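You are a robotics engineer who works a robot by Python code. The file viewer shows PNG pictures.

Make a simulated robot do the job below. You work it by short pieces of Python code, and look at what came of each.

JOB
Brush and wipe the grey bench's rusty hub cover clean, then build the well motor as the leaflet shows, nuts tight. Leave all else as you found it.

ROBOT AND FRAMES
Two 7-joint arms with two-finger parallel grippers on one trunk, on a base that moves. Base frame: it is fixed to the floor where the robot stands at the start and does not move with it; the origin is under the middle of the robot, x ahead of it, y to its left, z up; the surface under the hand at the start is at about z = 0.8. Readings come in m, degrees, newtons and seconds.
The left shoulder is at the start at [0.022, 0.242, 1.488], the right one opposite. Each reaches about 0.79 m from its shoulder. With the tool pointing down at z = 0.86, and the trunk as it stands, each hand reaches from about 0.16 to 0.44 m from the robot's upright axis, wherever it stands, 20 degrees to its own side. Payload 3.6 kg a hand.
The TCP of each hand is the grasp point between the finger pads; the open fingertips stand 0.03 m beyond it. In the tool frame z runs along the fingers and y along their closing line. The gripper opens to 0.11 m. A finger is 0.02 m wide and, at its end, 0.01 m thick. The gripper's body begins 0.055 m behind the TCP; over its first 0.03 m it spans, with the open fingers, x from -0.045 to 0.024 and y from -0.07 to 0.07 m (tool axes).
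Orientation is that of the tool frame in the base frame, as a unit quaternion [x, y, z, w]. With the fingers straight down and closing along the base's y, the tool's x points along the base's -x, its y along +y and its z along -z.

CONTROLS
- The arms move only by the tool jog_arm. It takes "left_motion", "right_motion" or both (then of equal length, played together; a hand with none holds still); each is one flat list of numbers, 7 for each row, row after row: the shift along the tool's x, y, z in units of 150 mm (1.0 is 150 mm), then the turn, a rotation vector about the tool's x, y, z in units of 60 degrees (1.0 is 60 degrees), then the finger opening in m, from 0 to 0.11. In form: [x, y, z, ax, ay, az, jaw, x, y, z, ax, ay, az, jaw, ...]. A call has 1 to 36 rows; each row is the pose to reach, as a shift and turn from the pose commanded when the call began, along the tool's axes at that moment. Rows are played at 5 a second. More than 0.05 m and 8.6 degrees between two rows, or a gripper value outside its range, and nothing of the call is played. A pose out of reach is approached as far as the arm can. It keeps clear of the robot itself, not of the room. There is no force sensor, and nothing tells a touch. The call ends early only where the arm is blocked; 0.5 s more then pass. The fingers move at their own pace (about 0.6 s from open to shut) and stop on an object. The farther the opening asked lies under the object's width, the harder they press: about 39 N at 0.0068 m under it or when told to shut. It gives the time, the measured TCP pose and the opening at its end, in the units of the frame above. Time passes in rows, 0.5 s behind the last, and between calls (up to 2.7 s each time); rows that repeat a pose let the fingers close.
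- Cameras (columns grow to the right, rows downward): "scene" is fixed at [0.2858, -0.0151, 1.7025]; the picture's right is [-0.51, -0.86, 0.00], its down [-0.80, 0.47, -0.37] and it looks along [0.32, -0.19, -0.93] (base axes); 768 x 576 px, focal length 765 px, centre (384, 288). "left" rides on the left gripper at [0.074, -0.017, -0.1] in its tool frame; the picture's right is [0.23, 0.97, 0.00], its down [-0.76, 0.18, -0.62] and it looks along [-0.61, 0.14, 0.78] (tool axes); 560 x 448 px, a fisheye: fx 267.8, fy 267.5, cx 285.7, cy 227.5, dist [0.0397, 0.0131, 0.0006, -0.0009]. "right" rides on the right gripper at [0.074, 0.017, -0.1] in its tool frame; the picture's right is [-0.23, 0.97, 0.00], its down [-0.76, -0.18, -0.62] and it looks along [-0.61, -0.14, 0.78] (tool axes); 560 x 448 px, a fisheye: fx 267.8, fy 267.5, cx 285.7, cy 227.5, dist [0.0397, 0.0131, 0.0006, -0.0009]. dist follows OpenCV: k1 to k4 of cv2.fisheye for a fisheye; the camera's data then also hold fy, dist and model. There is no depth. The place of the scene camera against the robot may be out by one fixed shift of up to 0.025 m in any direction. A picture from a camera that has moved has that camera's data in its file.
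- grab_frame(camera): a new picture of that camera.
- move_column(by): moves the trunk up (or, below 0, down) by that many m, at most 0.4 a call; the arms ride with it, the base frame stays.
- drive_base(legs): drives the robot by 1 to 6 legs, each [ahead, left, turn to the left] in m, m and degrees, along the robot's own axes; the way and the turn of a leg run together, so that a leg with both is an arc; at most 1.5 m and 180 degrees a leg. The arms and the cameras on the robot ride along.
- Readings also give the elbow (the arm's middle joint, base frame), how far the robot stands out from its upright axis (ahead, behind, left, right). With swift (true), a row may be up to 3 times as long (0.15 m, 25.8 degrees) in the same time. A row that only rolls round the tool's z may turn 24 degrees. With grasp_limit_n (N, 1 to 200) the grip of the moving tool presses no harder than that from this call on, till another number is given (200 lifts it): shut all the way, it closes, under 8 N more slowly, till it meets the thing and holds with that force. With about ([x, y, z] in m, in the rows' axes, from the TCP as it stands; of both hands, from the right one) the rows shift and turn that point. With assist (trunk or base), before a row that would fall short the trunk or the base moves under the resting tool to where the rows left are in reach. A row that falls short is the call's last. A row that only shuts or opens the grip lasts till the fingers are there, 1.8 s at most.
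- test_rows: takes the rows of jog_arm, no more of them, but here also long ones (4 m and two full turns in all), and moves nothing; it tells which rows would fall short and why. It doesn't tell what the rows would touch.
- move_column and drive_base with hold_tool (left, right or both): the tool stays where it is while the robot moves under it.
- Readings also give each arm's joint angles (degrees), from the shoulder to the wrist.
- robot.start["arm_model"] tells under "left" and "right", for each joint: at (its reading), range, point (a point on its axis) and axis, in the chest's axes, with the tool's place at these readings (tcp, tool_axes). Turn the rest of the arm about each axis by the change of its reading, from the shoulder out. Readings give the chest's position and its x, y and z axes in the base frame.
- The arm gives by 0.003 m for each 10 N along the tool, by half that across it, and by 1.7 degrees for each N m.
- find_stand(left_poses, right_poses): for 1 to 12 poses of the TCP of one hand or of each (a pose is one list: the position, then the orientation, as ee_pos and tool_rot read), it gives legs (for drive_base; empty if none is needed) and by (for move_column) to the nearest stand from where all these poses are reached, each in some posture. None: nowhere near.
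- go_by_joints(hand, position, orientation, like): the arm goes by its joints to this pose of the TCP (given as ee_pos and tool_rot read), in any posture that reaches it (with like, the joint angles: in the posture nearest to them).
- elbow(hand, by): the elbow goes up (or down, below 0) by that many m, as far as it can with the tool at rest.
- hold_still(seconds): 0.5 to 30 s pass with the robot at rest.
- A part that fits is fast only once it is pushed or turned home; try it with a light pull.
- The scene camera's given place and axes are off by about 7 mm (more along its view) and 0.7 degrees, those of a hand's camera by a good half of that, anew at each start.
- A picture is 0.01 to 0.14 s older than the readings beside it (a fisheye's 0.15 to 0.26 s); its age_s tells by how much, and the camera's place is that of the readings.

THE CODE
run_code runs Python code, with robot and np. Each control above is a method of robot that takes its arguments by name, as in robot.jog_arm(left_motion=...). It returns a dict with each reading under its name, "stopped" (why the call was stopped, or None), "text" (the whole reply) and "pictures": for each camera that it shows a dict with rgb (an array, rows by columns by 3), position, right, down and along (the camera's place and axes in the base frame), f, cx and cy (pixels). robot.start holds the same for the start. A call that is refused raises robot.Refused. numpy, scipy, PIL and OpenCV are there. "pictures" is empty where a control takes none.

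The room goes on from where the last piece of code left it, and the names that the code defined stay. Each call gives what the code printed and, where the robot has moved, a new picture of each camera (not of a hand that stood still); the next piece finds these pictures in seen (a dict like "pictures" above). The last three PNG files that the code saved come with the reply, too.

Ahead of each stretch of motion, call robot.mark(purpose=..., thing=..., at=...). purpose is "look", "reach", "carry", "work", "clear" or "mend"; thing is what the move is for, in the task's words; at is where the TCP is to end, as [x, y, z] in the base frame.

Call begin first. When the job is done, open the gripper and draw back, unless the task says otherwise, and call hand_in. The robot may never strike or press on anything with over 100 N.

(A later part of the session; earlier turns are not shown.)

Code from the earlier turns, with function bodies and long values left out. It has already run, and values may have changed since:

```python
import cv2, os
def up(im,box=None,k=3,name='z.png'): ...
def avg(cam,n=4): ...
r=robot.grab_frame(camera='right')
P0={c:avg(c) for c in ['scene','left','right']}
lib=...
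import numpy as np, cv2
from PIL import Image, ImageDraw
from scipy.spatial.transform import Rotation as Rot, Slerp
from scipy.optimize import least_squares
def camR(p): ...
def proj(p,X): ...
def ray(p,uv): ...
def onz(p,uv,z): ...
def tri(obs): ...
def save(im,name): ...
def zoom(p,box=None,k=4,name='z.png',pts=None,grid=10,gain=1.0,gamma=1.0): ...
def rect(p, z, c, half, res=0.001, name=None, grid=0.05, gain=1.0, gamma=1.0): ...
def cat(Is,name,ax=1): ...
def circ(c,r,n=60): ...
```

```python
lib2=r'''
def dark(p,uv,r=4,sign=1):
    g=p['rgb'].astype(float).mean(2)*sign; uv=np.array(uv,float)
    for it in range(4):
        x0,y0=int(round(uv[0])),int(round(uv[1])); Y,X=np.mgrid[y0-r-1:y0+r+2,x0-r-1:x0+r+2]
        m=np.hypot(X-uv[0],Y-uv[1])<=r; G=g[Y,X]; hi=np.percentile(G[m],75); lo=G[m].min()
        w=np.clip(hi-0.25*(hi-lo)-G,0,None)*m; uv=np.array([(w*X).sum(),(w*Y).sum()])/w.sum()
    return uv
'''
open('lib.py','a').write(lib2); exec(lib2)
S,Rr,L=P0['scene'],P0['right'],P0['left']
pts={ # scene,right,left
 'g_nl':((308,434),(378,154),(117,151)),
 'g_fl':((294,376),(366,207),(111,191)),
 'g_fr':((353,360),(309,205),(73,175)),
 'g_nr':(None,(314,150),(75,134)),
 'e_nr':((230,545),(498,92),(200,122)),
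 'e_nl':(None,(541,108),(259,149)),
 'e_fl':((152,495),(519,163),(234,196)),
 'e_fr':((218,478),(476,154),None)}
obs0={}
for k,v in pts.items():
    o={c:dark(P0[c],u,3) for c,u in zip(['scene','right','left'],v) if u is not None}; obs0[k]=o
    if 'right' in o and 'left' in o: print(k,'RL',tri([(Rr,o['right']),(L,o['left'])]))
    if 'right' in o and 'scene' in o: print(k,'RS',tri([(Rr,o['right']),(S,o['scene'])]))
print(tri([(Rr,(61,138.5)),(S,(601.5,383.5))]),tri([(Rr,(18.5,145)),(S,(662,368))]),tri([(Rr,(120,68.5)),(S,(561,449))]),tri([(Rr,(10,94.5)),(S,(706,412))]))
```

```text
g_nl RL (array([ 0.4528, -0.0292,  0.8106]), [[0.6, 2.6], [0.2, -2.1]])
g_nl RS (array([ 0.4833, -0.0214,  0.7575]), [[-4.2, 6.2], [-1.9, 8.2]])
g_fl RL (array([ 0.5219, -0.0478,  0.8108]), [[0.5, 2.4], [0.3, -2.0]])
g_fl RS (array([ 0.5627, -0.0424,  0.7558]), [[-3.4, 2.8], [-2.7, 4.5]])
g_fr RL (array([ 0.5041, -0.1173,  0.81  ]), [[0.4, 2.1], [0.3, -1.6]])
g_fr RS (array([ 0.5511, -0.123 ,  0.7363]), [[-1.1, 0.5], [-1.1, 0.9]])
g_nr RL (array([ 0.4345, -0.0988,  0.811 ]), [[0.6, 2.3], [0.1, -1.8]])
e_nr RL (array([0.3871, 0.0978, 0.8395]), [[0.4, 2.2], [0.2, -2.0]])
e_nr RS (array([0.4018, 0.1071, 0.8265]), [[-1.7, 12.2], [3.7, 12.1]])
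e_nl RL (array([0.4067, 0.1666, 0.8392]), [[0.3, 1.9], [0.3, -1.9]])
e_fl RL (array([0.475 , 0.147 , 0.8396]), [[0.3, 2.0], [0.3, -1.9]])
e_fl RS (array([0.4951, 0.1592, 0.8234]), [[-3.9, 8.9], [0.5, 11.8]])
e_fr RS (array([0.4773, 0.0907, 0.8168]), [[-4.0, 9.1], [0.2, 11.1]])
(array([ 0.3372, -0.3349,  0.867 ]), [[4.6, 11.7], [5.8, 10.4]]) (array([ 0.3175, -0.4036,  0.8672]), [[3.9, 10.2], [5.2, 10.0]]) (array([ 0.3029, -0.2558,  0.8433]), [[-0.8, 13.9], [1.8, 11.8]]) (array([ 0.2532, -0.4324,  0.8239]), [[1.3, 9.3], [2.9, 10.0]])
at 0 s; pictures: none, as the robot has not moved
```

```python
def adj(p,d):
    q=dict(p); q['position']=p['position']+d[:3]; M=camR(p)@Rot.from_rotvec(d[3:6]).as_matrix().T
    q['right'],q['down'],q['along']=M; return q
ob=dict(obs0)
ob['rod1']={'right':np.array((61,138.5)),'scene':np.array((601.5,383.5))}
ob['rod2']={'right':np.array((18.5,145)),'scene':np.array((662,368))}
ob['pl1']={'right':np.array((120,68.5)),'scene':np.array((561,449))}
ob['pl2']={'right':np.array((10,94.5)),'scene':np.array((706,412))}
ob['leafc']={'right':np.array((51,256)),'scene':np.array((677,183))}
keys=list(ob); X0=np.array([tri([(P0[c],u) for c,u in ob[k].items()])[0] for k in keys])
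def res(x):
    C={c:adj(P0[c],x[6*i:6*i+6]) for i,c in enumerate(['scene','right','left'])}; X=x[18:].reshape(-1,3); r=[]
    for j,k in enumerate(keys):
        for c,u in ob[k].items(): r+=list((proj(C[c],X[j])-u)/0.5)
    r+=list(x[:3]/0.015)+list(x[3:6]/0.008)+list(x[6:9]/0.002)+list(x[9:12]/0.004)+list(x[12:15]/0.002)+list(x[15:18]/0.004)
    r+=[(X[keys.index('pl1')][2]-X[keys.index('pl2')][2])/0.001,(X[keys.index('leafc')][2]-0.801)/0.002]
    return np.array(r)
so=least_squares(res,np.r_[np.zeros(18),X0.ravel()]); print(so.cost,so.x[:18].reshape(3,6))
for k,X in zip(keys,so.x[18:].reshape(-1,3)): print(k,X)
dS=so.x[:6]; Sc=adj(S,dS)
X=dict(zip(keys,so.x[18:].reshape(-1,3)))
for k,u in (('rod1',(652,338)),('rod2',(725,319))):
    zs=np.arange(.9,1.2,.001); e=[np.linalg.norm(proj(Sc,[X[k][0],X[k][1],z])-u) for z in zs]; print(k,zs[np.argmin(e)],min(e))
print('cover',onz(Sc,(135,269),0.812),'bush',onz(Sc,(122,157),0.825),'disc',onz(Sc,(200,382),0.81))
print('edge',onz(Sc,np.array([(365,571),(767,463),(28,132),(72,550),(335,68)]),0.8))
```

```text
10.3128677587466 [[-0.0207 -0.0009 -0.0086 -0.0019  0.0043  0.0031]
 [ 0.0016 -0.0012  0.0005  0.0021 -0.0016  0.    ]
 [-0.0012  0.0013 -0.0013  0.0023  0.0025 -0.0021]]
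g_nl [ 0.4539 -0.0293  0.8071]
g_fl [ 0.5236 -0.048   0.8075]
g_fr [ 0.5054 -0.1178  0.8068]
g_nr [ 0.4358 -0.0995  0.8069]
e_nr [0.3876 0.0997 0.837 ]
e_nl [0.4074 0.1684 0.8372]
e_fl [0.4762 0.1481 0.8375]
e_fr [0.4572 0.0802 0.8363]
rod1 [ 0.3264 -0.3369  0.8635]
rod2 [ 0.3067 -0.4065  0.863 ]
pl1 [ 0.2906 -0.2702  0.8116]
pl2 [ 0.241  -0.442   0.8117]
leafc [ 0.5013 -0.6106  0.8019]
rod1 1.0310000000000001 1.5732815320779432
rod2 1.0310000000000001 1.2171537917802286
cover [0.7448 0.0591 0.812 ] bush [0.8933 0.0083 0.825 ] disc [0.5729 0.0517 0.81  ]
edge [[ 0.2922 -0.0118  0.8   ]
 [ 0.1582 -0.4701  0.8   ]
 [ 1.0125  0.1038  0.8   ]
 [ 0.4753  0.2563  0.8   ]
 [ 0.8938 -0.3094  0.8   ]]
at 0 s; pictures: none, as the robot has not moved
```

```python
lib3=r'''
TH=np.radians(-16.0)
eu=np.array([np.cos(TH),np.sin(TH),0]); ev=np.array([-np.sin(TH),np.cos(TH),0]); ez=np.array([0,0,1.])
def W(u,v,z): return u*eu+v*ev+z*ez
def B(X): X=np.asarray(X,float); return np.stack([X@eu,X@ev,X[...,2]],-1)
RD=Rot.from_quat([0,1,0,0])
def ori(yaw=0,tilt=0,roll=0):
    # yaw in the bench frame; tilt>0 points the fingers ahead (away from the camera side); roll about the level heading axis
    return Rot.from_euler('z',TH+np.radians(yaw))*Rot.from_euler('x',np.radians(roll))*Rot.from_euler('y',-np.radians(tilt))*RD
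def pose7(p,R): return [float(v) for v in list(p)+list(R.as_quat())]
'''
open('lib.py','a').write(lib3); exec(lib3)
for nm,h,ps in [('cover','right',[pose7(W(0.70,0.262,0.85),ori(0))]),('cover','left',[pose7(W(0.70,0.262,0.85),ori(0))]),
   ('bush','left',[pose7(W(0.856,0.2545,0.84),ori(0))]),('bush30','left',[pose7(W(0.856,0.2545,0.84),ori(0,30))]),('bush30','right',[pose7(W(0.856,0.2545,0.84),ori(0,30))]),
   ('brush','right',[pose7([0.51,-0.41,0.85],ori(90))])]:
    try:
        r=robot.find_stand(**{h+'_poses':ps}); print(nm,h,r['text'])
    except Exception as e: print(nm,h,e)
print(r.keys())
print(B(np.array([[0.3513,-0.3815,0.863],[0.5013,-0.6106,0.8]])))
print(B(onz(Sc,np.array([(363,239),(677,183),(375,287),(585,238),(720,48),(741,73),(767,125),(765,335)]),0.8)))
# leaflet top-left corner: lies on the leaflet's left side
for z in (1.0,1.03,1.06,1.09): print(z,B(onz(Sc,np.array((331,4)),z)))
```

```text
cover right legs: [[0.075, 0.075, 0.0], [0.0, 0.0, 30.0]]
by: -0.4
cover left legs: [[0.075, 0.0, 0.0], [0.0, 0.0, -30.0]]
by: -0.4
bush left legs: [[0.15, 0.075, 0.0], [0.0, 0.0, -60.0]]
by: -0.4
bush30 left legs: [[0.075, 0.0, 0.0], [0.0, 0.0, -60.0]]
by: -0.4
bush30 right legs: [[0.15, 0.075, 0.0], [0.0, 0.0, 30.0]]
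by: -0.4
brush right legs: []
by: -0.4
dict_keys(['stopped', 'text', 'legs', 'by', 'pictures'])
[[ 0.4428 -0.2699  0.863 ]
 [ 0.6502 -0.4488  0.8   ]]
[[ 0.6746 -0.0252  0.8   ]
 [ 0.6507 -0.45    0.8   ]
 [ 0.6062 -0.0238  0.8   ]
 [ 0.6048 -0.3033  0.8   ]
 [ 0.8416 -0.5956  0.8   ]
 [ 0.7938 -0.6067  0.8   ]
 [ 0.7047 -0.6053  0.8   ]
 [ 0.4254 -0.4726  0.8   ]]
1.0 [ 0.8789 -0.0425  1.    ]
1.03 [ 0.8521 -0.0382  1.03  ]
1.06 [ 0.8253 -0.0338  1.06  ]
1.09 [ 0.7986 -0.0295  1.09  ]
at 0 s; pictures: scene
```

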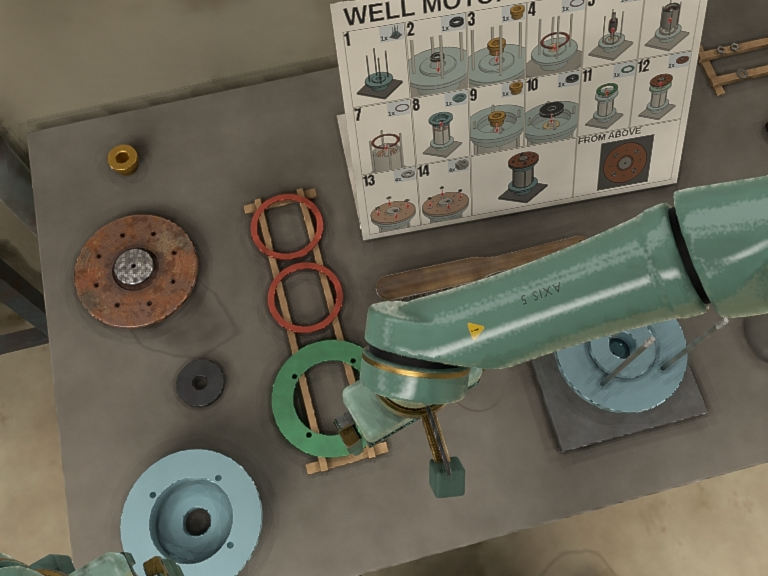

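```python
lib4=r'''
ST={}; CMD={}; JAW={'left':0.11,'right':0.11}; LOG=[]
def meas(h,r=None):
    r=r or ST
    return np.array(r[h+'_ee_pos'],float),Rot.from_quat(r[h+'_tool_rot'])
def upd(r,sync=()):
    for k,v in r.items():
        if k not in('pictures',): ST[k]=v
    for h in sync: CMD[h]=meas(h)
    return r
def report(hs=('left','right')):
    for h in hs:
        p,R=meas(h); cp,cR=CMD[h]
        print(h,'B',B(p),'err mm',np.round(B(p-cp)*1000,1),'deg',np.round(np.degrees(B((R*cR.inv()).as_rotvec())),2),'jaw',ST[h+'_gripper_width'],'J',ST[h+'_joint angles'],'elb',B(ST[h+'_elbow']).round(3))
    print('t',ST['clock'],'stopped',ST['stopped'],'base',ST['robot x, y, heading'],'chest',ST['chest position'],ST['trunk travel left (down, up)'])
def wp(p=None,R=None,j=None,v=0.045,w=8.0,hold=0): return dict(p=p,R=R,j=j,v=v,w=w,hold=hold)
def plan(h,wps,start=None,smooth=1.0,jaw0=None):
    # list of (pos,Rot,jaw), one for each row; corners are rounded except at points with hold>0
    p,R=start or CMD[h]; j=JAW[h] if jaw0 is None else jaw0
    out=[]; seg=[(0.0,np.array(p),R,j)]
    def flush(seg):
        T=seg[-1][0]
        if T<=1e-9: return []
        ts=np.array([s[0] for s in seg]); P=np.array([s[1] for s in seg]); J=np.array([s[3] for s in seg]); sl=Slerp(ts,Rot.concatenate([s[2] for s in seg]))
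        n=max(1,int(np.ceil(T+smooth-1e-6))); sm=min(smooth,n*0.5); rows=[]
        for i in range(1,n+1):
            tt=np.clip((i-sm*(np.arange(9)/8.0))*T/(n-sm),0,T)
            rows.append((np.array([np.interp(tt,ts,P[:,k]).mean() for k in range(3)]),sl(tt).mean(),float(np.interp(tt,ts,J).mean())))
        return rows
    for q in wps:
        p2=np.array(q['p'],float) if q['p'] is not None else seg[-1][1]; R2=q['R'] if q['R'] is not None else seg[-1][2]; j2=q['j'] if q['j'] is not None else seg[-1][3]
        rv=np.degrees((seg[-1][2].inv()*R2).as_rotvec())
        d=max(np.linalg.norm(p2-seg[-1][1])/q['v'],np.linalg.norm(rv)/q['w'])
        if d<1e-6:
            out+=flush(seg); seg=[(0.0,p2,R2,j2)]; out+=[(p2,R2,j2)]*max(1,q['hold']); continue
        seg.append((seg[-1][0]+d,p2,R2,j2))
        if q['hold']:
            out+=flush(seg); seg=[(0.0,p2,R2,j2)]; out+=[(p2,R2,j2)]*(q['hold']-1)
    return out+flush(seg)
def torows(h,rows,start=None):
    p0,R0=start or CMD[h]; f=[]
    for p,R,j in rows: f+=list(R0.inv().apply(p-p0)/0.15)+list(np.degrees((R0.inv()*R).as_rotvec())/60)+[float(np.clip(j,0,0.11))]
    return [float(v) for v in f]
def play(rows,quiet=False,**kw):
    n=max(len(v) for v in rows.values()); rows={h:v+[v[-1]]*(n-len(v)) for h,v in rows.items()}
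    i=0
    while i<n:
        m=min(36,n-i)
        for h in rows:   # keep each call's turn well under half a turn
            for k in range(m):
                if (CMD[h][1].inv()*rows[h][i+k][1]).magnitude()>np.radians(172): m=k;break
        r=robot.jog_arm(**{h+'_motion':torows(h,v[i:i+m]) for h,v in rows.items()},**kw); upd(r)
        for h,v in rows.items(): CMD[h]=v[i+m-1][:2]; JAW[h]=v[i+m-1][2]
        i+=m
        if r['stopped']:
            print('STOPPED',r['text']); report(tuple(rows)); upd(r,tuple(rows)); return r
    if not quiet: report(tuple(rows))
    return r
def go(h,wps,smooth=1.0,**kw): return play({h:plan(h,wps,smooth=smooth)},**kw)
def test(h,wps):
    rows=plan(h,wps,smooth=0.01); k=int(np.ceil(len(rows)/34)); rows=rows[::-1][::k][::-1]
    r=robot.test_rows(**{h+'_motion':torows(h,rows)}); print(len(rows),k,r['text']); return r
def mark(purpose,thing,at): robot.mark(purpose=purpose,thing=thing,at=[float(round(v,4)) for v in at])
SH={}
def snap(name,cams=('right',),n=3):
    for c in cams:
        p=avg(c,n); 
        if c!='scene': p['tcp']=meas(c); p['jaw']=ST[c+'_gripper_width']
        p['cam']=c; p['base']=np.array(ST['robot x, y, heading']); SH[name+'_'+c[0]]=p
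'''
open('lib.py','a').write(lib4); exec(lib4)
upd(robot.start,('left','right'))
for c in P0:
    P0[c]['cam']=c
    if c!='scene': P0[c]['tcp']=meas(c); P0[c]['jaw']=0.11
    SH['p0_'+c[0]]=P0[c]
print(B(CMD['right'][0]))
path=[wp(W(0.41,-0.03,1.10)),wp(W(0.40,-0.15,1.16),ori(0,5)),wp(W(0.40,-0.50,1.16),ori(-10,15))]
test('right',path)
```

```text
[ 0.4119 -0.0071  0.9781]
14 1 every row is in reach
at 0 s; pictures: scene
```

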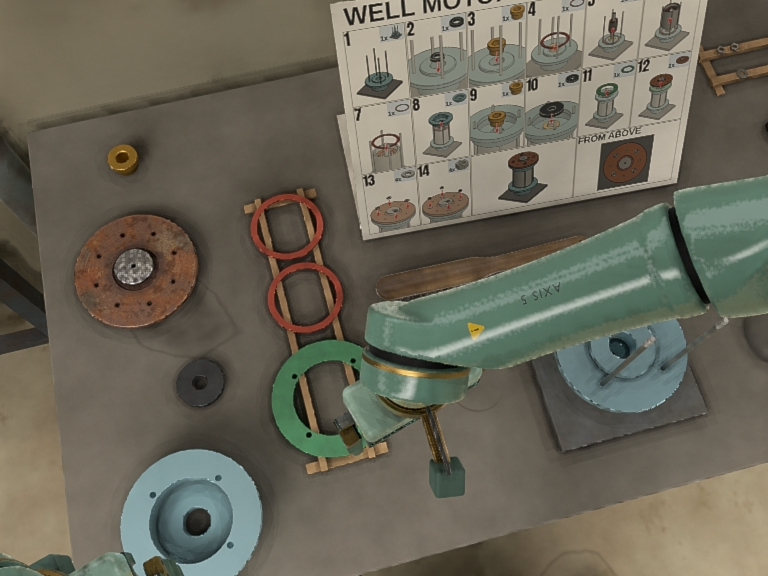

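```python
mark('look','cloth and motor parts on the right half of the bench',W(0.40,-0.50,1.16))
go('right',path)
snap('p1',('right','scene'))
zoom(SH['p1_r'],None,2.5,'r.png',grid=50);
```

```text
right B [ 0.3999 -0.4997  1.1606] err mm [-0.1  0.3  0.6] deg [-0.09  0.02  0.1 ] jaw 0.1099 J [88.0, 109.0, -115.5, 108.2, -123.2, 58.9, -163.9] elb [ 0.09  -0.538  1.479]
t 3.5 stopped None base [-0.0038, -0.0012, 0.0] chest [0.0023, 0.0001, 1.4869] [-0.601, 0.162]
at 4 s; pictures: scene, right, r.png
```

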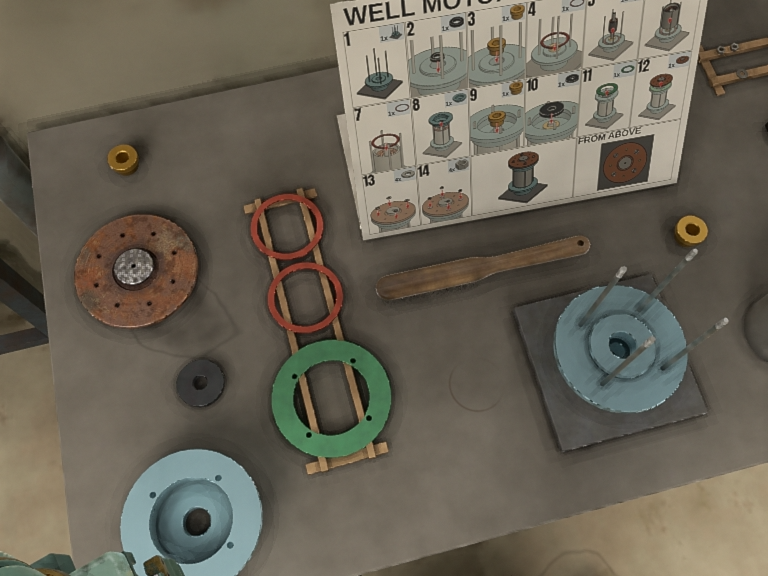

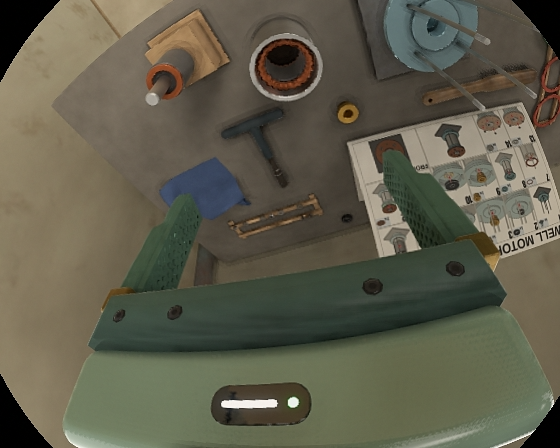

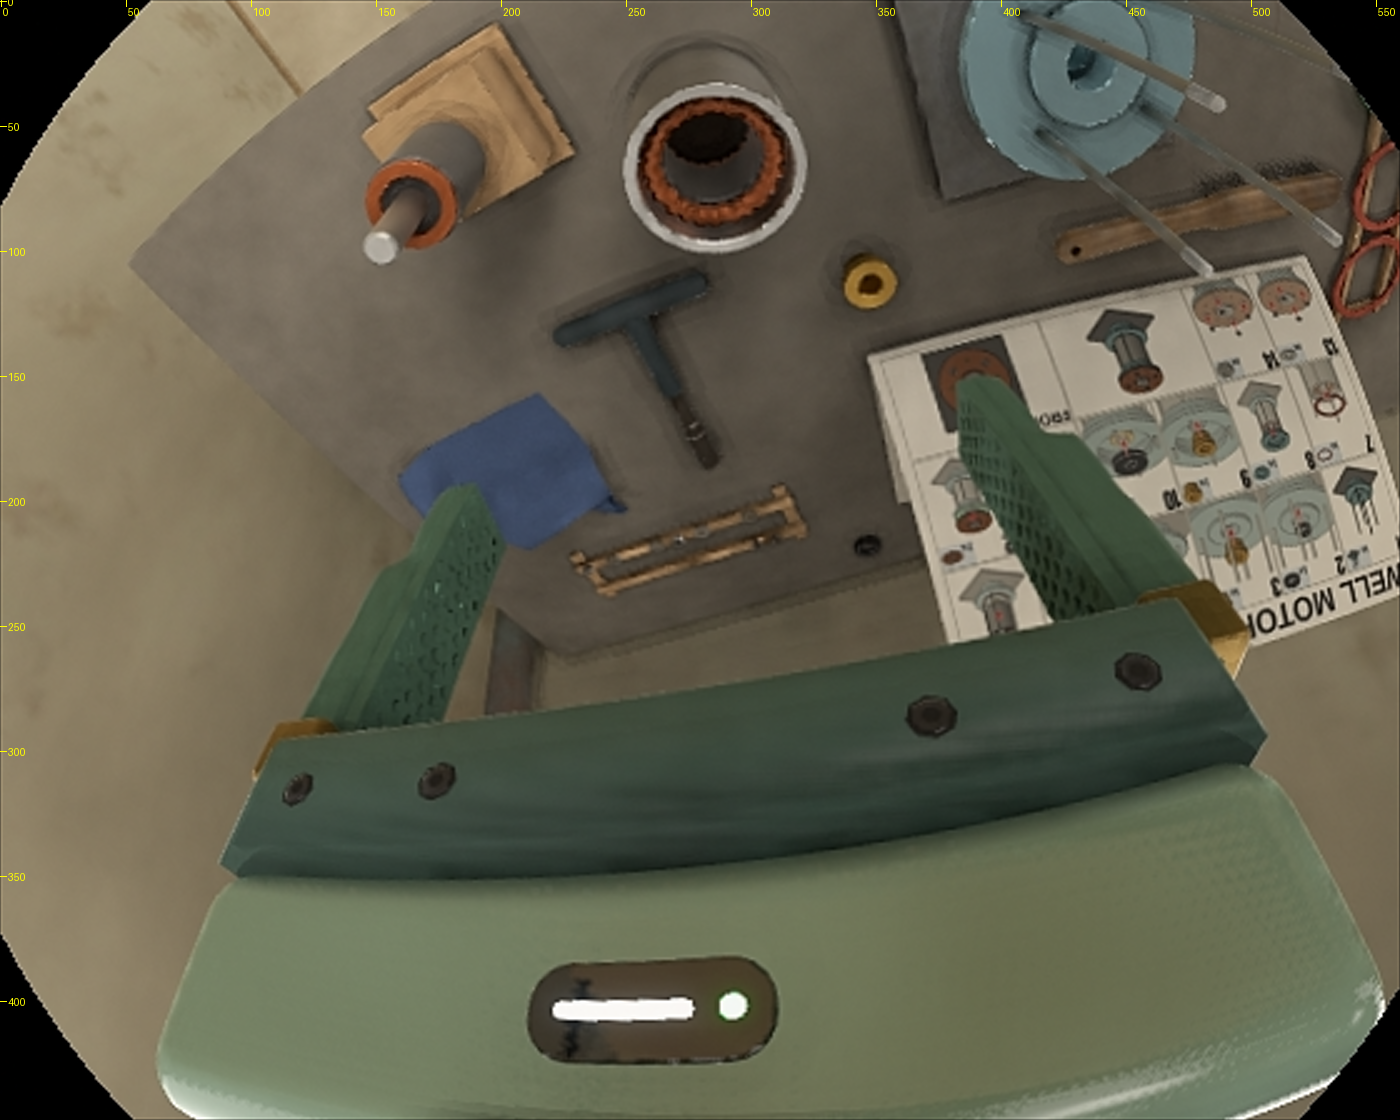

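```python
lib5=r'''
def top(p,z,c,half,res=0.001,name=None,grid=0.05,gain=1.0,gamma=1.0,pts=None):
    # top view in the bench frame: up = +u, left = +v
    hx,hy=(half,half) if np.isscalar(half) else half
    xs=c[0]+hx-res*np.arange(int(2*hx/res)); ys=c[1]+hy-res*np.arange(int(2*hy/res))
    Y,X=np.meshgrid(ys,xs); uv=proj(p,X[...,None]*eu+Y[...,None]*ev+z*ez).astype(np.float32)
    o=cv2.remap(p['rgb'].astype(np.float32),uv[...,0],uv[...,1],cv2.INTER_CUBIC)
    o=255*np.clip(o*gain/255,0,1)**gamma
    I=Image.fromarray(o.astype(np.uint8)); d=ImageDraw.Draw(I)
    if grid:
        gx=np.arange(np.ceil(xs[-1]/grid),np.floor(xs[0]/grid)+1)*grid; gy=np.arange(np.ceil(ys[-1]/grid),np.floor(ys[0]/grid)+1)*grid
        for x in gx:
            d.text((2,(xs[0]-x)/res-5),'%.3f'%x,fill=(255,255,0))
            for y in gy:
                a,b=(ys[0]-y)/res,(xs[0]-x)/res; d.line([a-2,b,a+2,b],fill=(255,255,0)); d.line([a,b-2,a,b+2],fill=(255,255,0))
        for y in gy: d.text(((ys[0]-y)/res-14,2),'%.3f'%y,fill=(255,255,0))
    if pts is not None:
        cols=[(255,0,0),(0,255,0),(0,255,255),(255,0,255),(255,255,0),(255,255,255)]
        for i,ps in enumerate(pts):
            for q in np.reshape(ps,(-1,np.shape(ps)[-1])):
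                a,b=(ys[0]-q[1])/res,(xs[0]-q[0])/res; d.ellipse([a-1,b-1,a+1,b+1],fill=cols[i%6])
    if name: I.save(name)
    return I
'''
open('lib.py','a').write(lib5); exec(lib5)
top(SH['p1_r'],0.8,(0.62,-0.6),(0.38,0.42),0.0007,'r.png',gain=1.3)
top(adj(SH['p1_s'],dS),0.8,(0.62,-0.12),(0.38,0.55),0.0008,'s.png',gain=1.3)
cat([zoom(SH['p1_r'],(140,0,340,120),5,None,grid=20,gain=1.3),zoom(SH['p1_r'],(150,100,370,250),5,None,grid=20,gain=1.5)],'z.png',0);
```

```text
at 4 s; pictures: r.png, s.png, z.png
```

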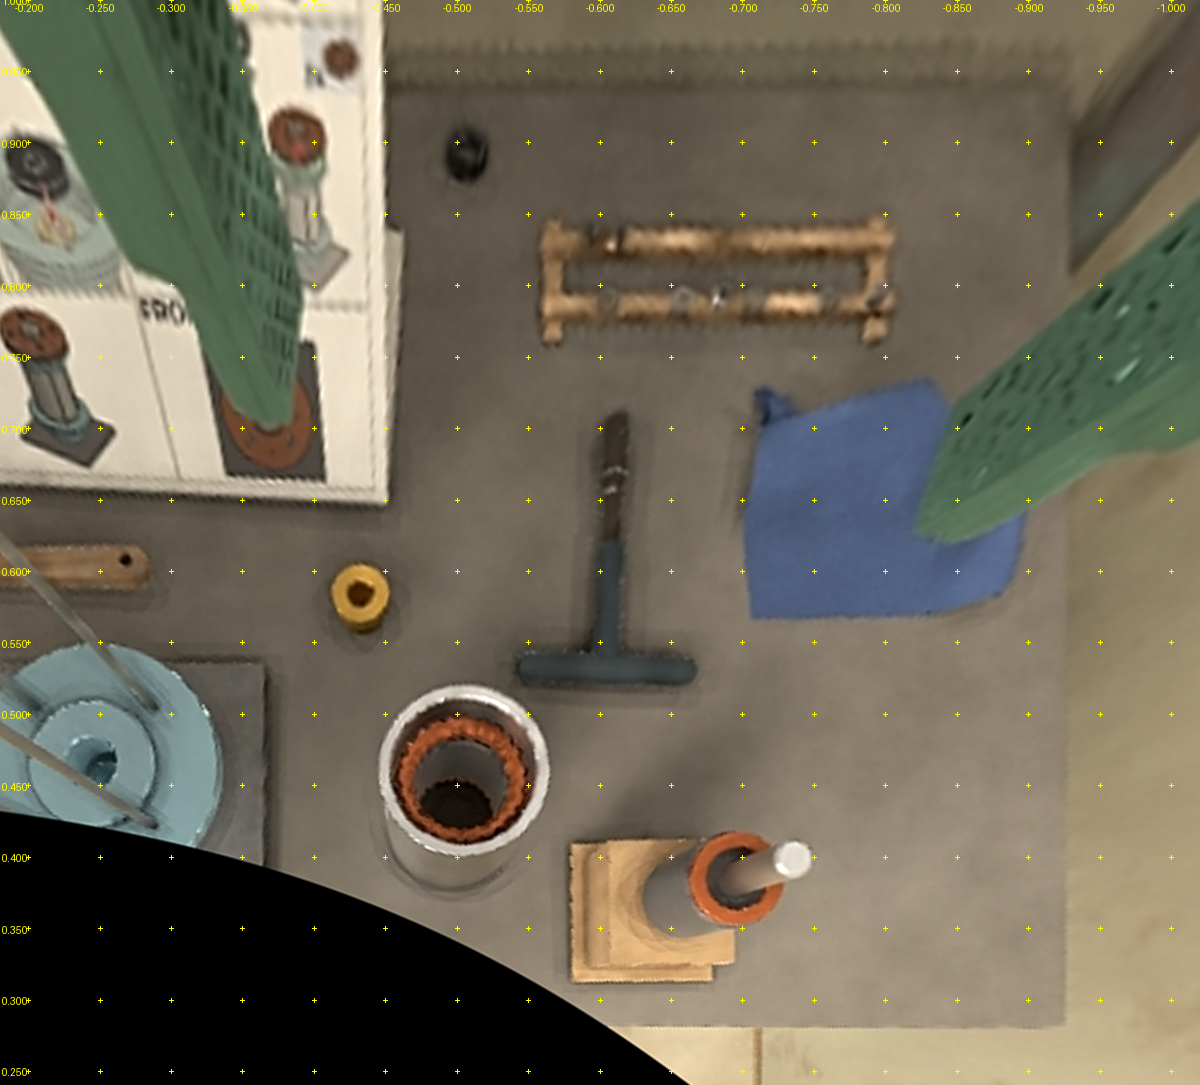

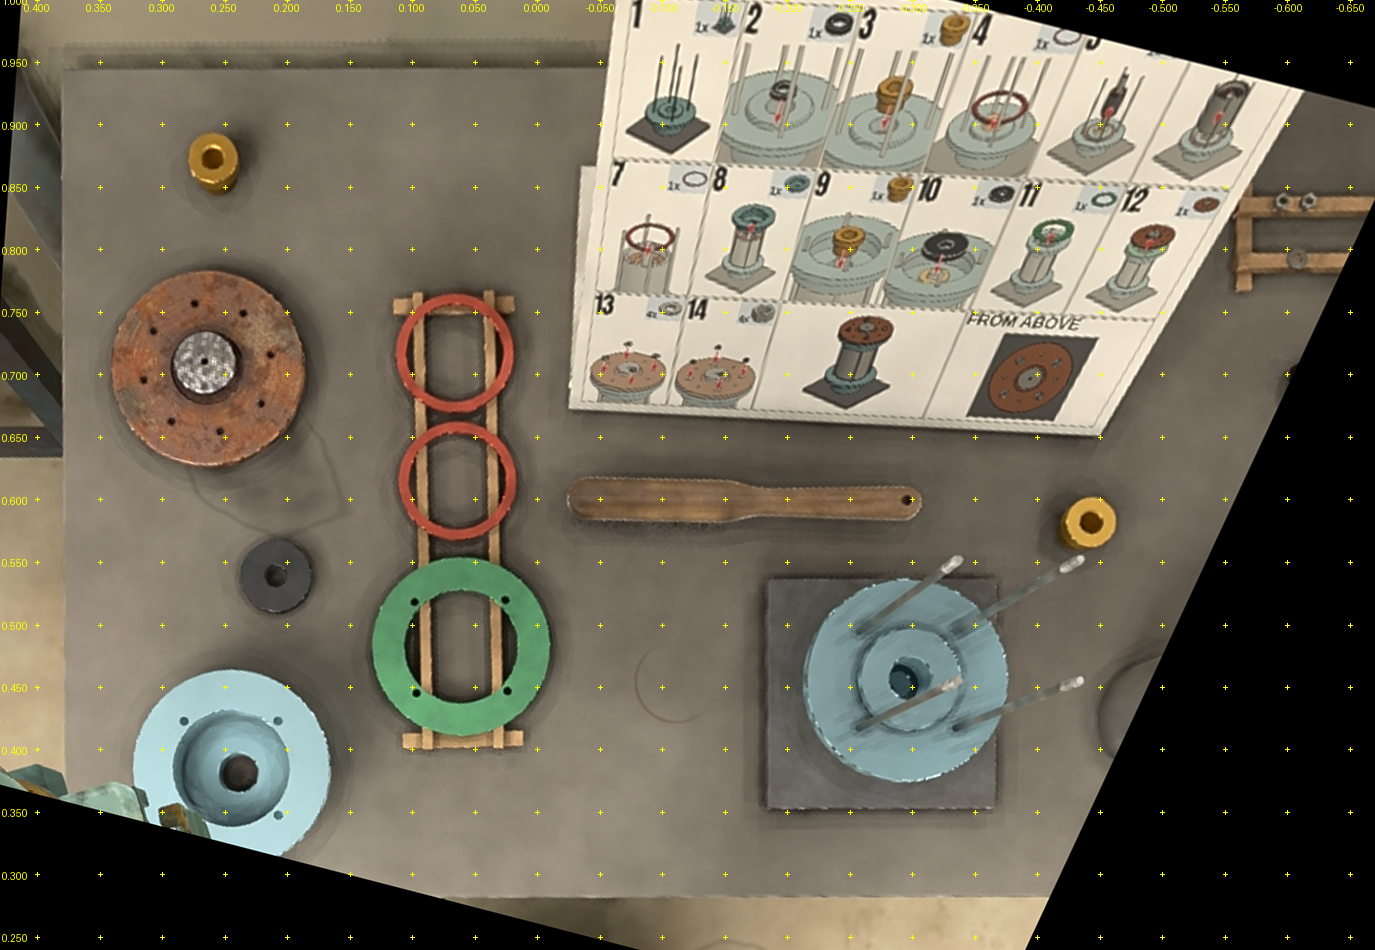

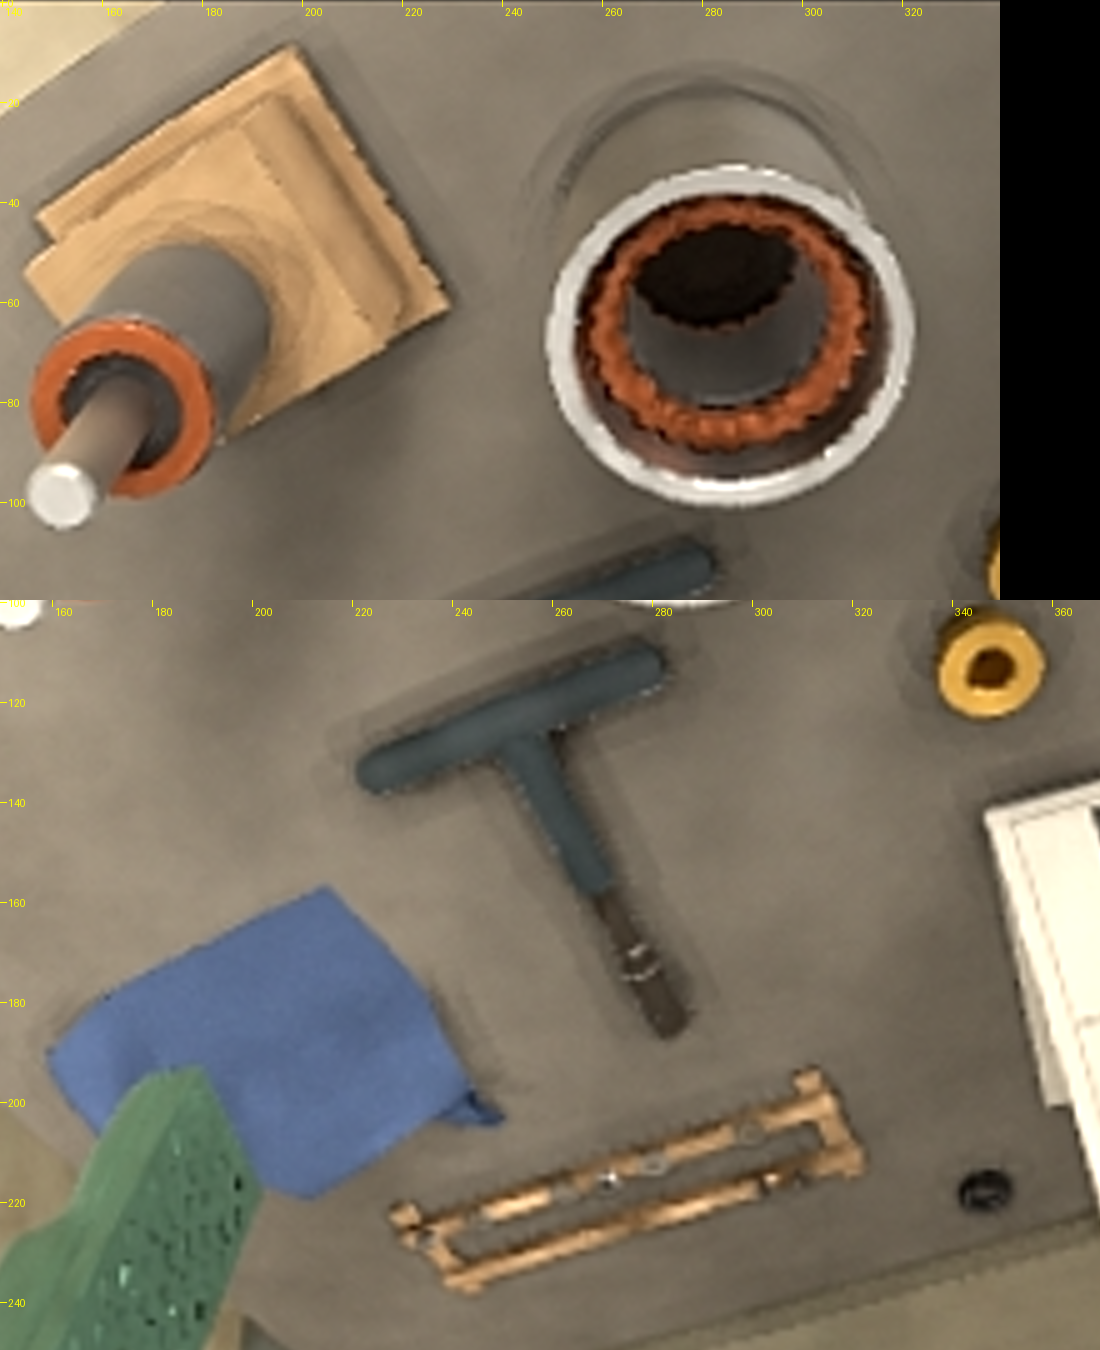

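```python
lib6=r'''
AM=robot.start['arm_model']
def rodr(a,t):
    K=np.array([[0,-a[2],a[1]],[a[2],0,-a[0]],[-a[1],a[0],0]]); return np.eye(3)+np.sin(t)*K+(1-np.cos(t))*K@K
_AM={h:dict(at=np.array(AM[h]['at']),ax=np.array(AM[h]['axis'])/np.linalg.norm(AM[h]['axis'],axis=1)[:,None],pt=np.array(AM[h]['point']),tcp=np.array(AM[h]['tcp']),T=Rot.from_matrix(np.array(AM[h]['tool_axes']).T).as_matrix(),rg=np.array(AM[h]['range'])) for h in AM}
def chest_now(): return np.array(ST['chest position']),Rot.from_matrix(np.array(ST['chest axes']).T).as_matrix()
def fk(h,q,ch=None):
    cp,cR=ch or chest_now(); m=_AM[h]; R=cR.copy(); t=cp.copy(); P=[];A=[]
    for i in range(7):
        P.append(R@m['pt'][i]+t); A.append(R@m['ax'][i])
        Ri=rodr(m['ax'][i],np.radians(q[i]-m['at'][i])); t=t+R@(m['pt'][i]-Ri@m['pt'][i]); R=R@Ri
    return R@m['tcp']+t,R@m['T'],np.array(P),np.array(A)
def ik(h,p,R,q0,ch=None,it=80,margin=3,center=0.0):
    q=np.array(q0,float); rg=_AM[h]['rg']+[margin,-margin]; Rm=R.as_matrix()
    for k in range(it):
        x,T,P,A=fk(h,q,ch); e=np.r_[p-x,0.2*Rot.from_matrix(Rm@T.T).as_rotvec()]
        if np.linalg.norm(e)<2e-4 and k>0 and (center==0 or k>25): break
        J=np.r_[np.cross(A,x-P).T,0.2*A.T]; free=np.ones(7)
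        for _ in range(3):
            Jf=J*free; Ji=Jf.T@np.linalg.inv(Jf@Jf.T+2e-5*np.eye(6)); dq=np.degrees(Ji@e)
            if center and k<25:
                s=(q-rg.mean(1))/(0.5*(rg[:,1]-rg[:,0])); dq+=(np.eye(7)-Ji@Jf)@(-center*s**5*free)
            dq*=min(1,15/max(np.abs(dq).max(),1e-9))
            bad=((q+dq<rg[:,0])&(q<=rg[:,0]+1e-6))|((q+dq>rg[:,1])&(q>=rg[:,1]-1e-6))
            if not bad.any(): break
            free[bad]=0
        q=np.clip(q+dq,rg[:,0],rg[:,1])
    return q,np.linalg.norm(e)
def ikall(h,p,R,ch=None,n=25,seed=0):
    rs=np.random.RandomState(seed); rg=_AM[h]['rg']; out=[]
    for i in range(n):
        q,e=ik(h,p,R,rs.uniform(rg[:,0],rg[:,1])*0.7+0.3*rg.mean(1),ch,center=15)
        if e<1e-3: out.append((np.round(q),B(fk(h,q,ch)[2][3]).round(2)))
    return out
'''
open('lib.py','a').write(lib6); exec(lib6)
for h in ('left','right'):
    x,T,P,A=fk(h,ST[h+'_joint angles']); print(x-meas(h)[0],P[3],ST[h+'_elbow'])
for nm,p,R in [('brush',W(0.59,-0.11,0.86),ori(-90)),('cover',W(0.70,0.262,0.87),ori(0)),('coverfar',W(0.76,0.262,0.87),ori(0)),('cover-90',W(0.70,0.262,0.87),ori(-90)),('near',W(0.6,0.262,0.87),ori(0))]:
    r=robot.test_rows(left_motion=torows('left',[(p,R,0.05)])); print(nm,r['text'])
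print('green corner',B(onz(P0['left'],np.array([(412,170),(392,192),(313,280),(559,290)]),0.8)))
print('feet',B(onz(P0['left'],np.array([(286,74),(335,104)]),0.03)))
for z in (0.1,0.2,0.3): print('robot',B(onz(P0['left'],np.array([(192,2),(250,10),(280,12),(315,7)]),z)))
```

```text
[-0.0014 -0.0003  0.0005] [0.0784 0.2182 1.1798] [0.0784, 0.2185, 1.182]
[-0.0018 -0.0007  0.001 ] [-0.0554 -0.5452  1.4776] [-0.0612, -0.5417, 1.4786]
brush left hand would fall short: row 1 (row 1: the arm would meet the robot's body; short by 0.296 m and 61.0 degrees; no clear posture reaches the last pose from here; it does with the base 0.141 m ahead and -0.141 to the left and the trunk moved by -0.3; with assist the robot looks for a place from which the rows are in reach)
cover left hand would fall short: row 1 (row 1: the arm is stretched; short by 0.263 m and 10.0 degrees; the last pose is in reach with the trunk moved by -0.6 m; with assist the robot looks for a place from which the rows are in reach)
coverfar left hand would fall short: row 1 (row 1: the arm is stretched; short by 0.317 m and 11.0 degrees; no clear posture reaches the last pose from here; it does with the base 0.3 m ahead and 0.0 to the left and the trunk moved by -0.3; with assist the robot looks for a place from which the rows are in reach)
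cover-90 left hand would fall short: row 1 (row 1: the arm is stretched; short by 0.262 m and 64.0 degrees; the last pose is in reach with the trunk moved by -0.6 m; with assist the robot looks for a place from which the rows are in reach)
near left hand would fall short: row 1 (row 1: the arm is stretched; short by 0.174 m and 8.0 degrees; the last pose is in reach with the trunk moved by -0.45 m; with assist the robot looks for a place from which the rows are in reach)
green corner [[0.2811 0.4751 0.8   ]
 [0.3249 0.4734 0.8   ]
 [0.5431 0.4752 0.8   ]
 [0.2609 1.2381 0.8   ]]
feet [[0.3359 0.3027 0.03  ]
 [0.3417 0.532  0.03  ]]
robot [[ 0.2396 -0.1193  0.1   ]
 [ 0.1849  0.0794  0.1   ]
 [ 0.1447  0.1728  0.1   ]
 [ 0.0701  0.2659  0.1   ]]
robot [[ 0.239  -0.0837  0.2   ]
 [ 0.1897  0.0956  0.2   ]
 [ 0.1534  0.1798  0.2   ]
 [ 0.0861  0.2638  0.2   ]]
robot [[ 0.2385 -0.0481  0.3   ]
 [ 0.1945  0.1118  0.3   ]
 [ 0.1621  0.1869  0.3   ]
 [ 0.1021  0.2617  0.3   ]]
at 4 s; pictures: scene
```

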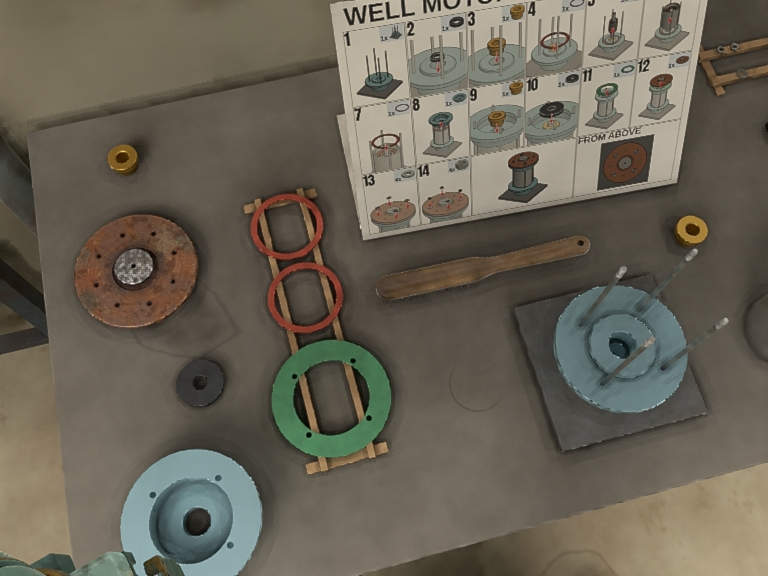

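```python
dR=np.array([0.0016,-0.0012,0.0005,0.0021,-0.0016,0.])
S1=adj(SH['p1_s'],dS); R0=SH['p0_r']; R1=SH['p1_r']
def T3(l):
    X,e=tri(l); return B(X),e
print('brush hole',T3([(S1,dark(S1,(581,243),3)),(R0,dark(R0,(94.5,249),3)),(R1,dark(R1,(430,100),3))]))
print('bush hole',T3([(S1,dark(S1,(692,229),7)),(R0,dark(R0,(32,231),4)),(R1,dark(R1,(347.5,113),5))]))
print('rod fr',T3([(S1,(694,251.5)),(R1,(483,108))]),'rod fl',T3([(S1,(623.5,269.5)),(R1,(534,95))]),'rod nr',T3([(S1,(725,320.5)),(R1,(487,41))]))
print('brush head end',T3([(S1,(376,289)),(R0,(268.5,256))]))
cat([zoom(S1,(360,220,620,320),6,None,grid=20,gain=1.4),zoom(P0['left'],(0,150,110,230),8,None,grid=20,gain=1.4),zoom(R0,(185,220,285,280),10,None,grid=20,gain=1.5)],'a.png',0);
```

```text
brush hole (array([ 0.5862, -0.2829,  0.8343]), [[0.7, 0.5], [0.4, -0.4], [0.3, 0.7]])
bush hole (array([ 0.5732, -0.4324,  0.8193]), [[1.4, 0.5], [0.7, -0.2], [0.5, 0.5]])
rod fr (array([ 0.4786, -0.3091,  1.0253]), [[0.1, -0.4], [0.0, -0.4]]) rod fl (array([ 0.4787, -0.2376,  1.0235]), [[0.0, -0.8], [0.1, -0.7]]) rod nr (array([ 0.4065, -0.3093,  1.0253]), [[-0.1, -0.7], [-0.0, -0.8]])
brush head end (array([ 0.5977, -0.0228,  0.8145]), [[-0.2, 0.1], [-0.2, 0.0]])
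at 4 s; pictures: a.png
```

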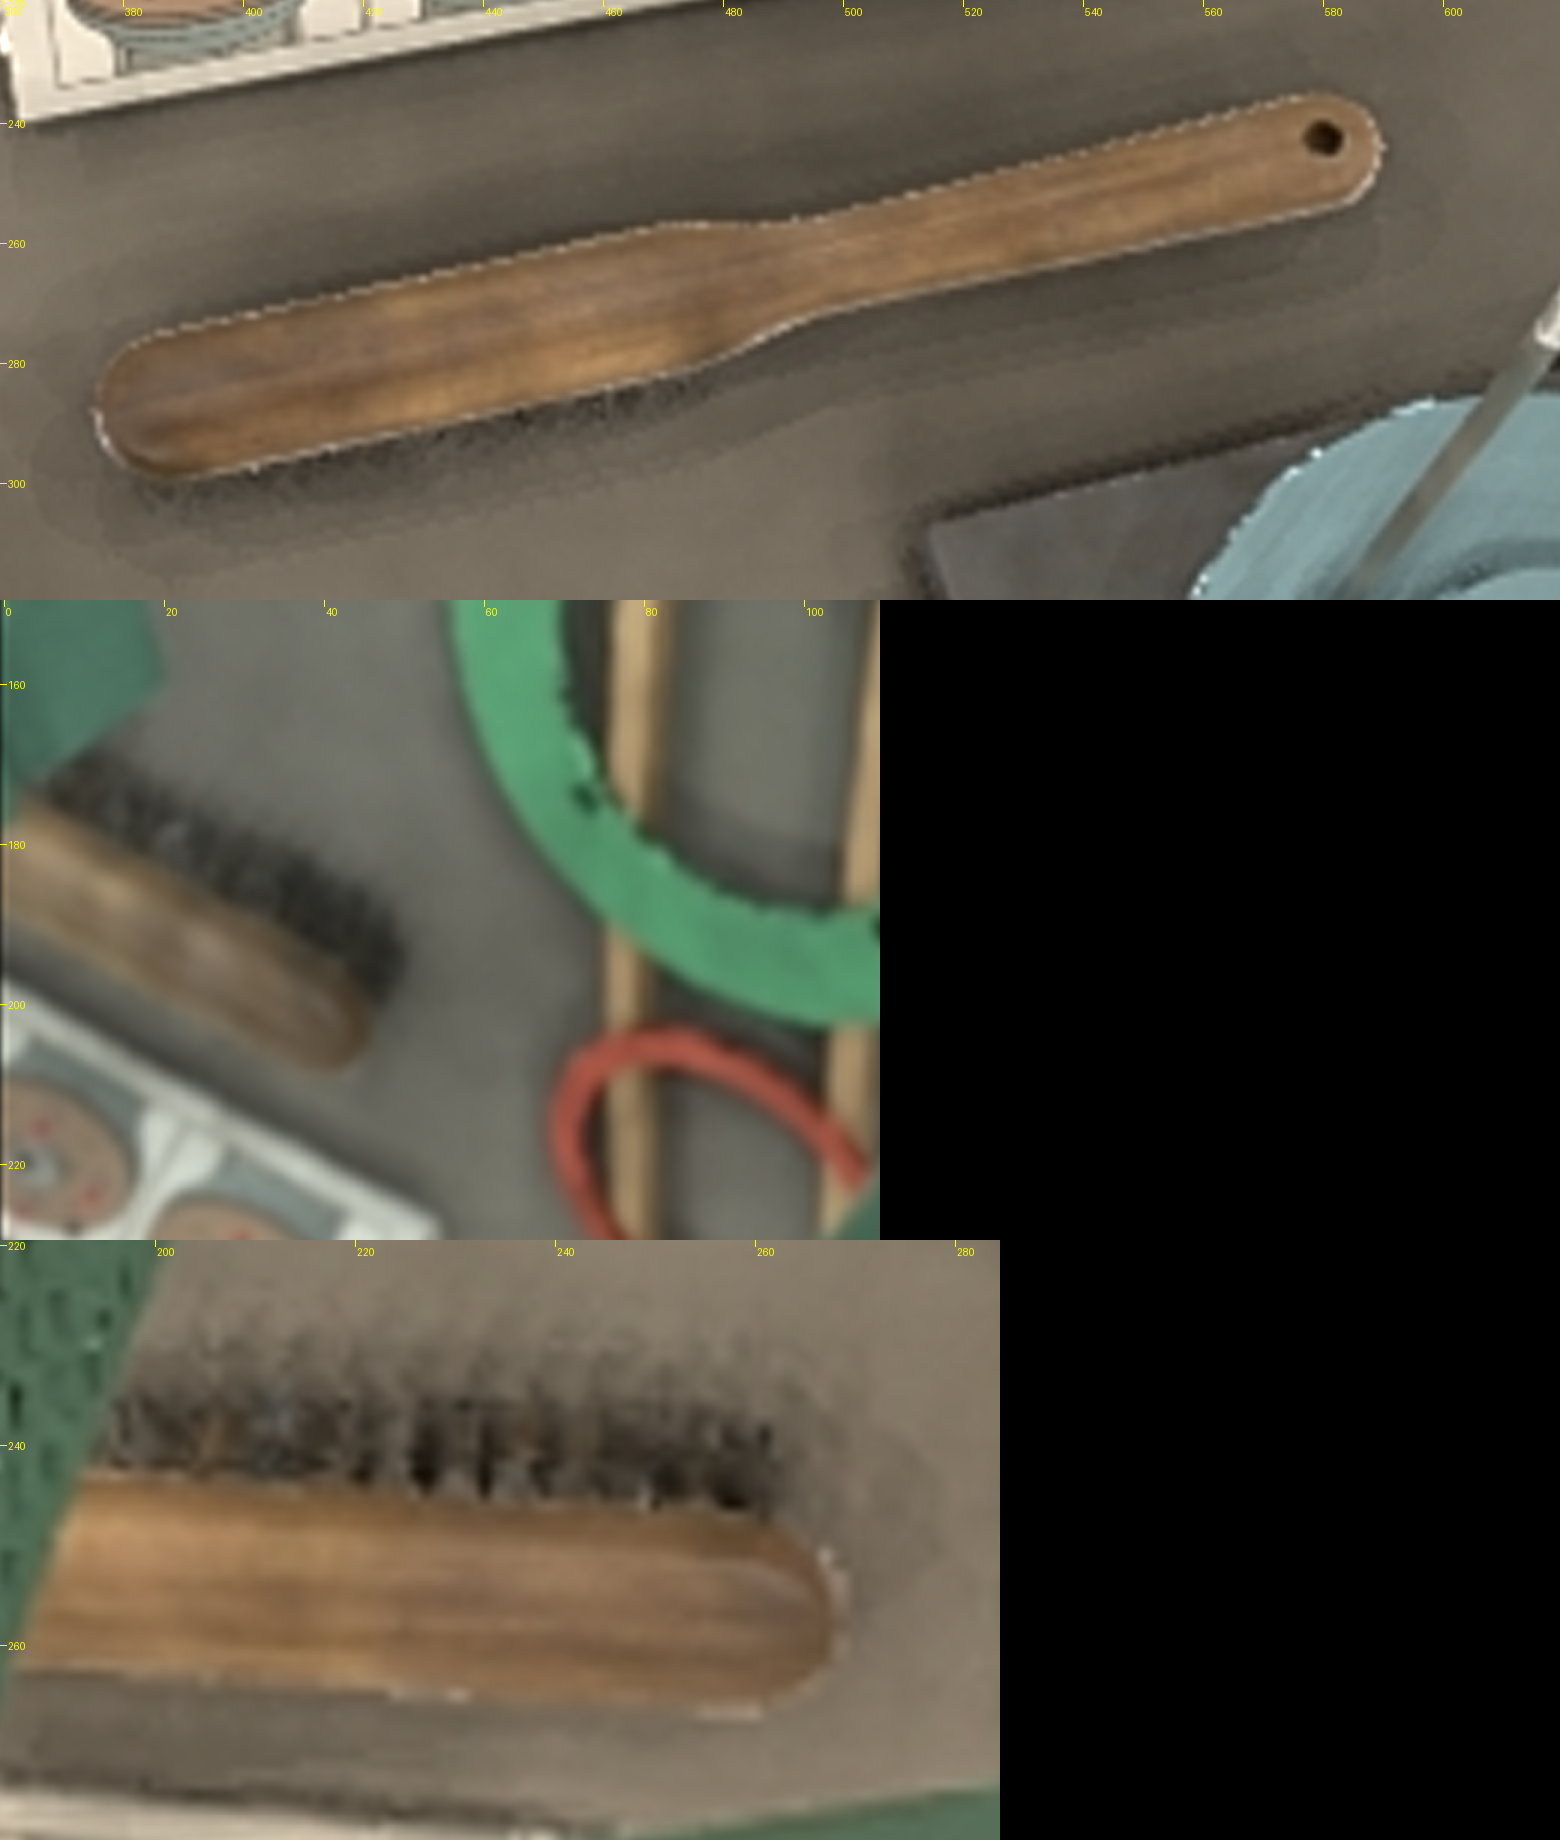

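```python
lib7=r'''
def rob():
    x,y,h=ST['robot x, y, heading']; b=B([x,y,0]); return np.array([b[0],b[1],h-np.degrees(TH)])
def leg(a,b,arc=True):
    th=np.radians(b[2]-a[2]); d=np.array(b[:2],float)-a[:2]; an=-np.radians(a[2])-(th/2 if arc else 0)
    d=np.array([[np.cos(an),-np.sin(an)],[np.sin(an),np.cos(an)]])@d
    if arc and abs(th)>1e-6: d*=(th/2)/np.sin(th/2)
    return [float(d[0]),float(d[1]),float(b[2]-a[2])]
def drive(*tg,**kw):
    a=rob(); legs=[]
    for b in tg: legs.append(leg(a,np.array(b,float))); a=np.array(b,float)
    r=robot.drive_base(legs=legs,**kw); upd(r,('left','right'))
    if r['stopped']: print(r['text'])
    print('legs',np.round(legs,3).tolist(),'robot',rob()); report(); return r
def col(by,**kw):
    r=robot.move_column(by=float(by),**kw); upd(r,('left','right'))
    if r['stopped']: print(r['text'])
    report(); print(ST['chest axes'],ST['stands out']); return r
'''
open('lib.py','a').write(lib7); exec(lib7)
print(rob())
mark('reach','brush',W(0.587,-0.10,0.85))
r=drive((0.08,-0.02,-10))
print(r['text'])
```

```text
[-0.0033 -0.0022 16.    ]
legs [[0.083, -0.022, -26.0]] robot [  0.0813  -0.0173 -10.2   ]
left B [0.4764 0.1051 1.0229] err mm [0. 0. 0.] deg [0. 0. 0.] jaw 0.1098 J [5.7, -1.6, -7.9, 96.7, 44.8, -128.0, 53.5] elb [0.204 0.195 1.179]
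right B [ 0.2235 -0.6426  1.1614] err mm [0. 0. 0.] deg [0. 0. 0.] jaw 0.1099 J [88.1, 108.7, -115.9, 108.2, -123.5, 58.7, -163.3] elb [-0.066 -0.545  1.481]
t 6.2 stopped None base [0.0734, -0.039, -26.2] chest [0.077, -0.0422, 1.4878] [-0.601, 0.162]
clock: 6.2
left_ee_pos: [0.4869, -0.0303, 1.0229]
left_tool_rot: [0.226, 0.974, 0.0, 0.0]
left_gripper_width: 0.1098
left_joint angles: [5.7, -1.6, -7.9, 96.7, 44.8, -128.0, 53.5]
left_elbow: [0.2494, 0.1309, 1.1794]
right_ee_pos: [0.0377, -0.6793, 1.1614]
right_tool_rot: [0.434, 0.891, -0.059, 0.116]
right_gripper_width: 0.1099
right_joint angles: [88.1, 108.7, -115.9, 108.2, -123.5, 58.7, -163.3]
right_elbow: [-0.2138, -0.5052, 1.4813]
trunk travel left (down, up): [-0.601, 0.162]
robot x, y, heading: [0.0734, -0.039, -26.2]
stands out: [0.425, 0.323, 0.296, 0.659]
chest position: [0.077, -0.0422, 1.4878]
chest axes: [[0.8983, -0.4394, -0.0074], [0.4394, 0.8983, 0.0005], [0.0064, -0.0037, 1.0]]
at 6 s; pictures: scene, right, left
```

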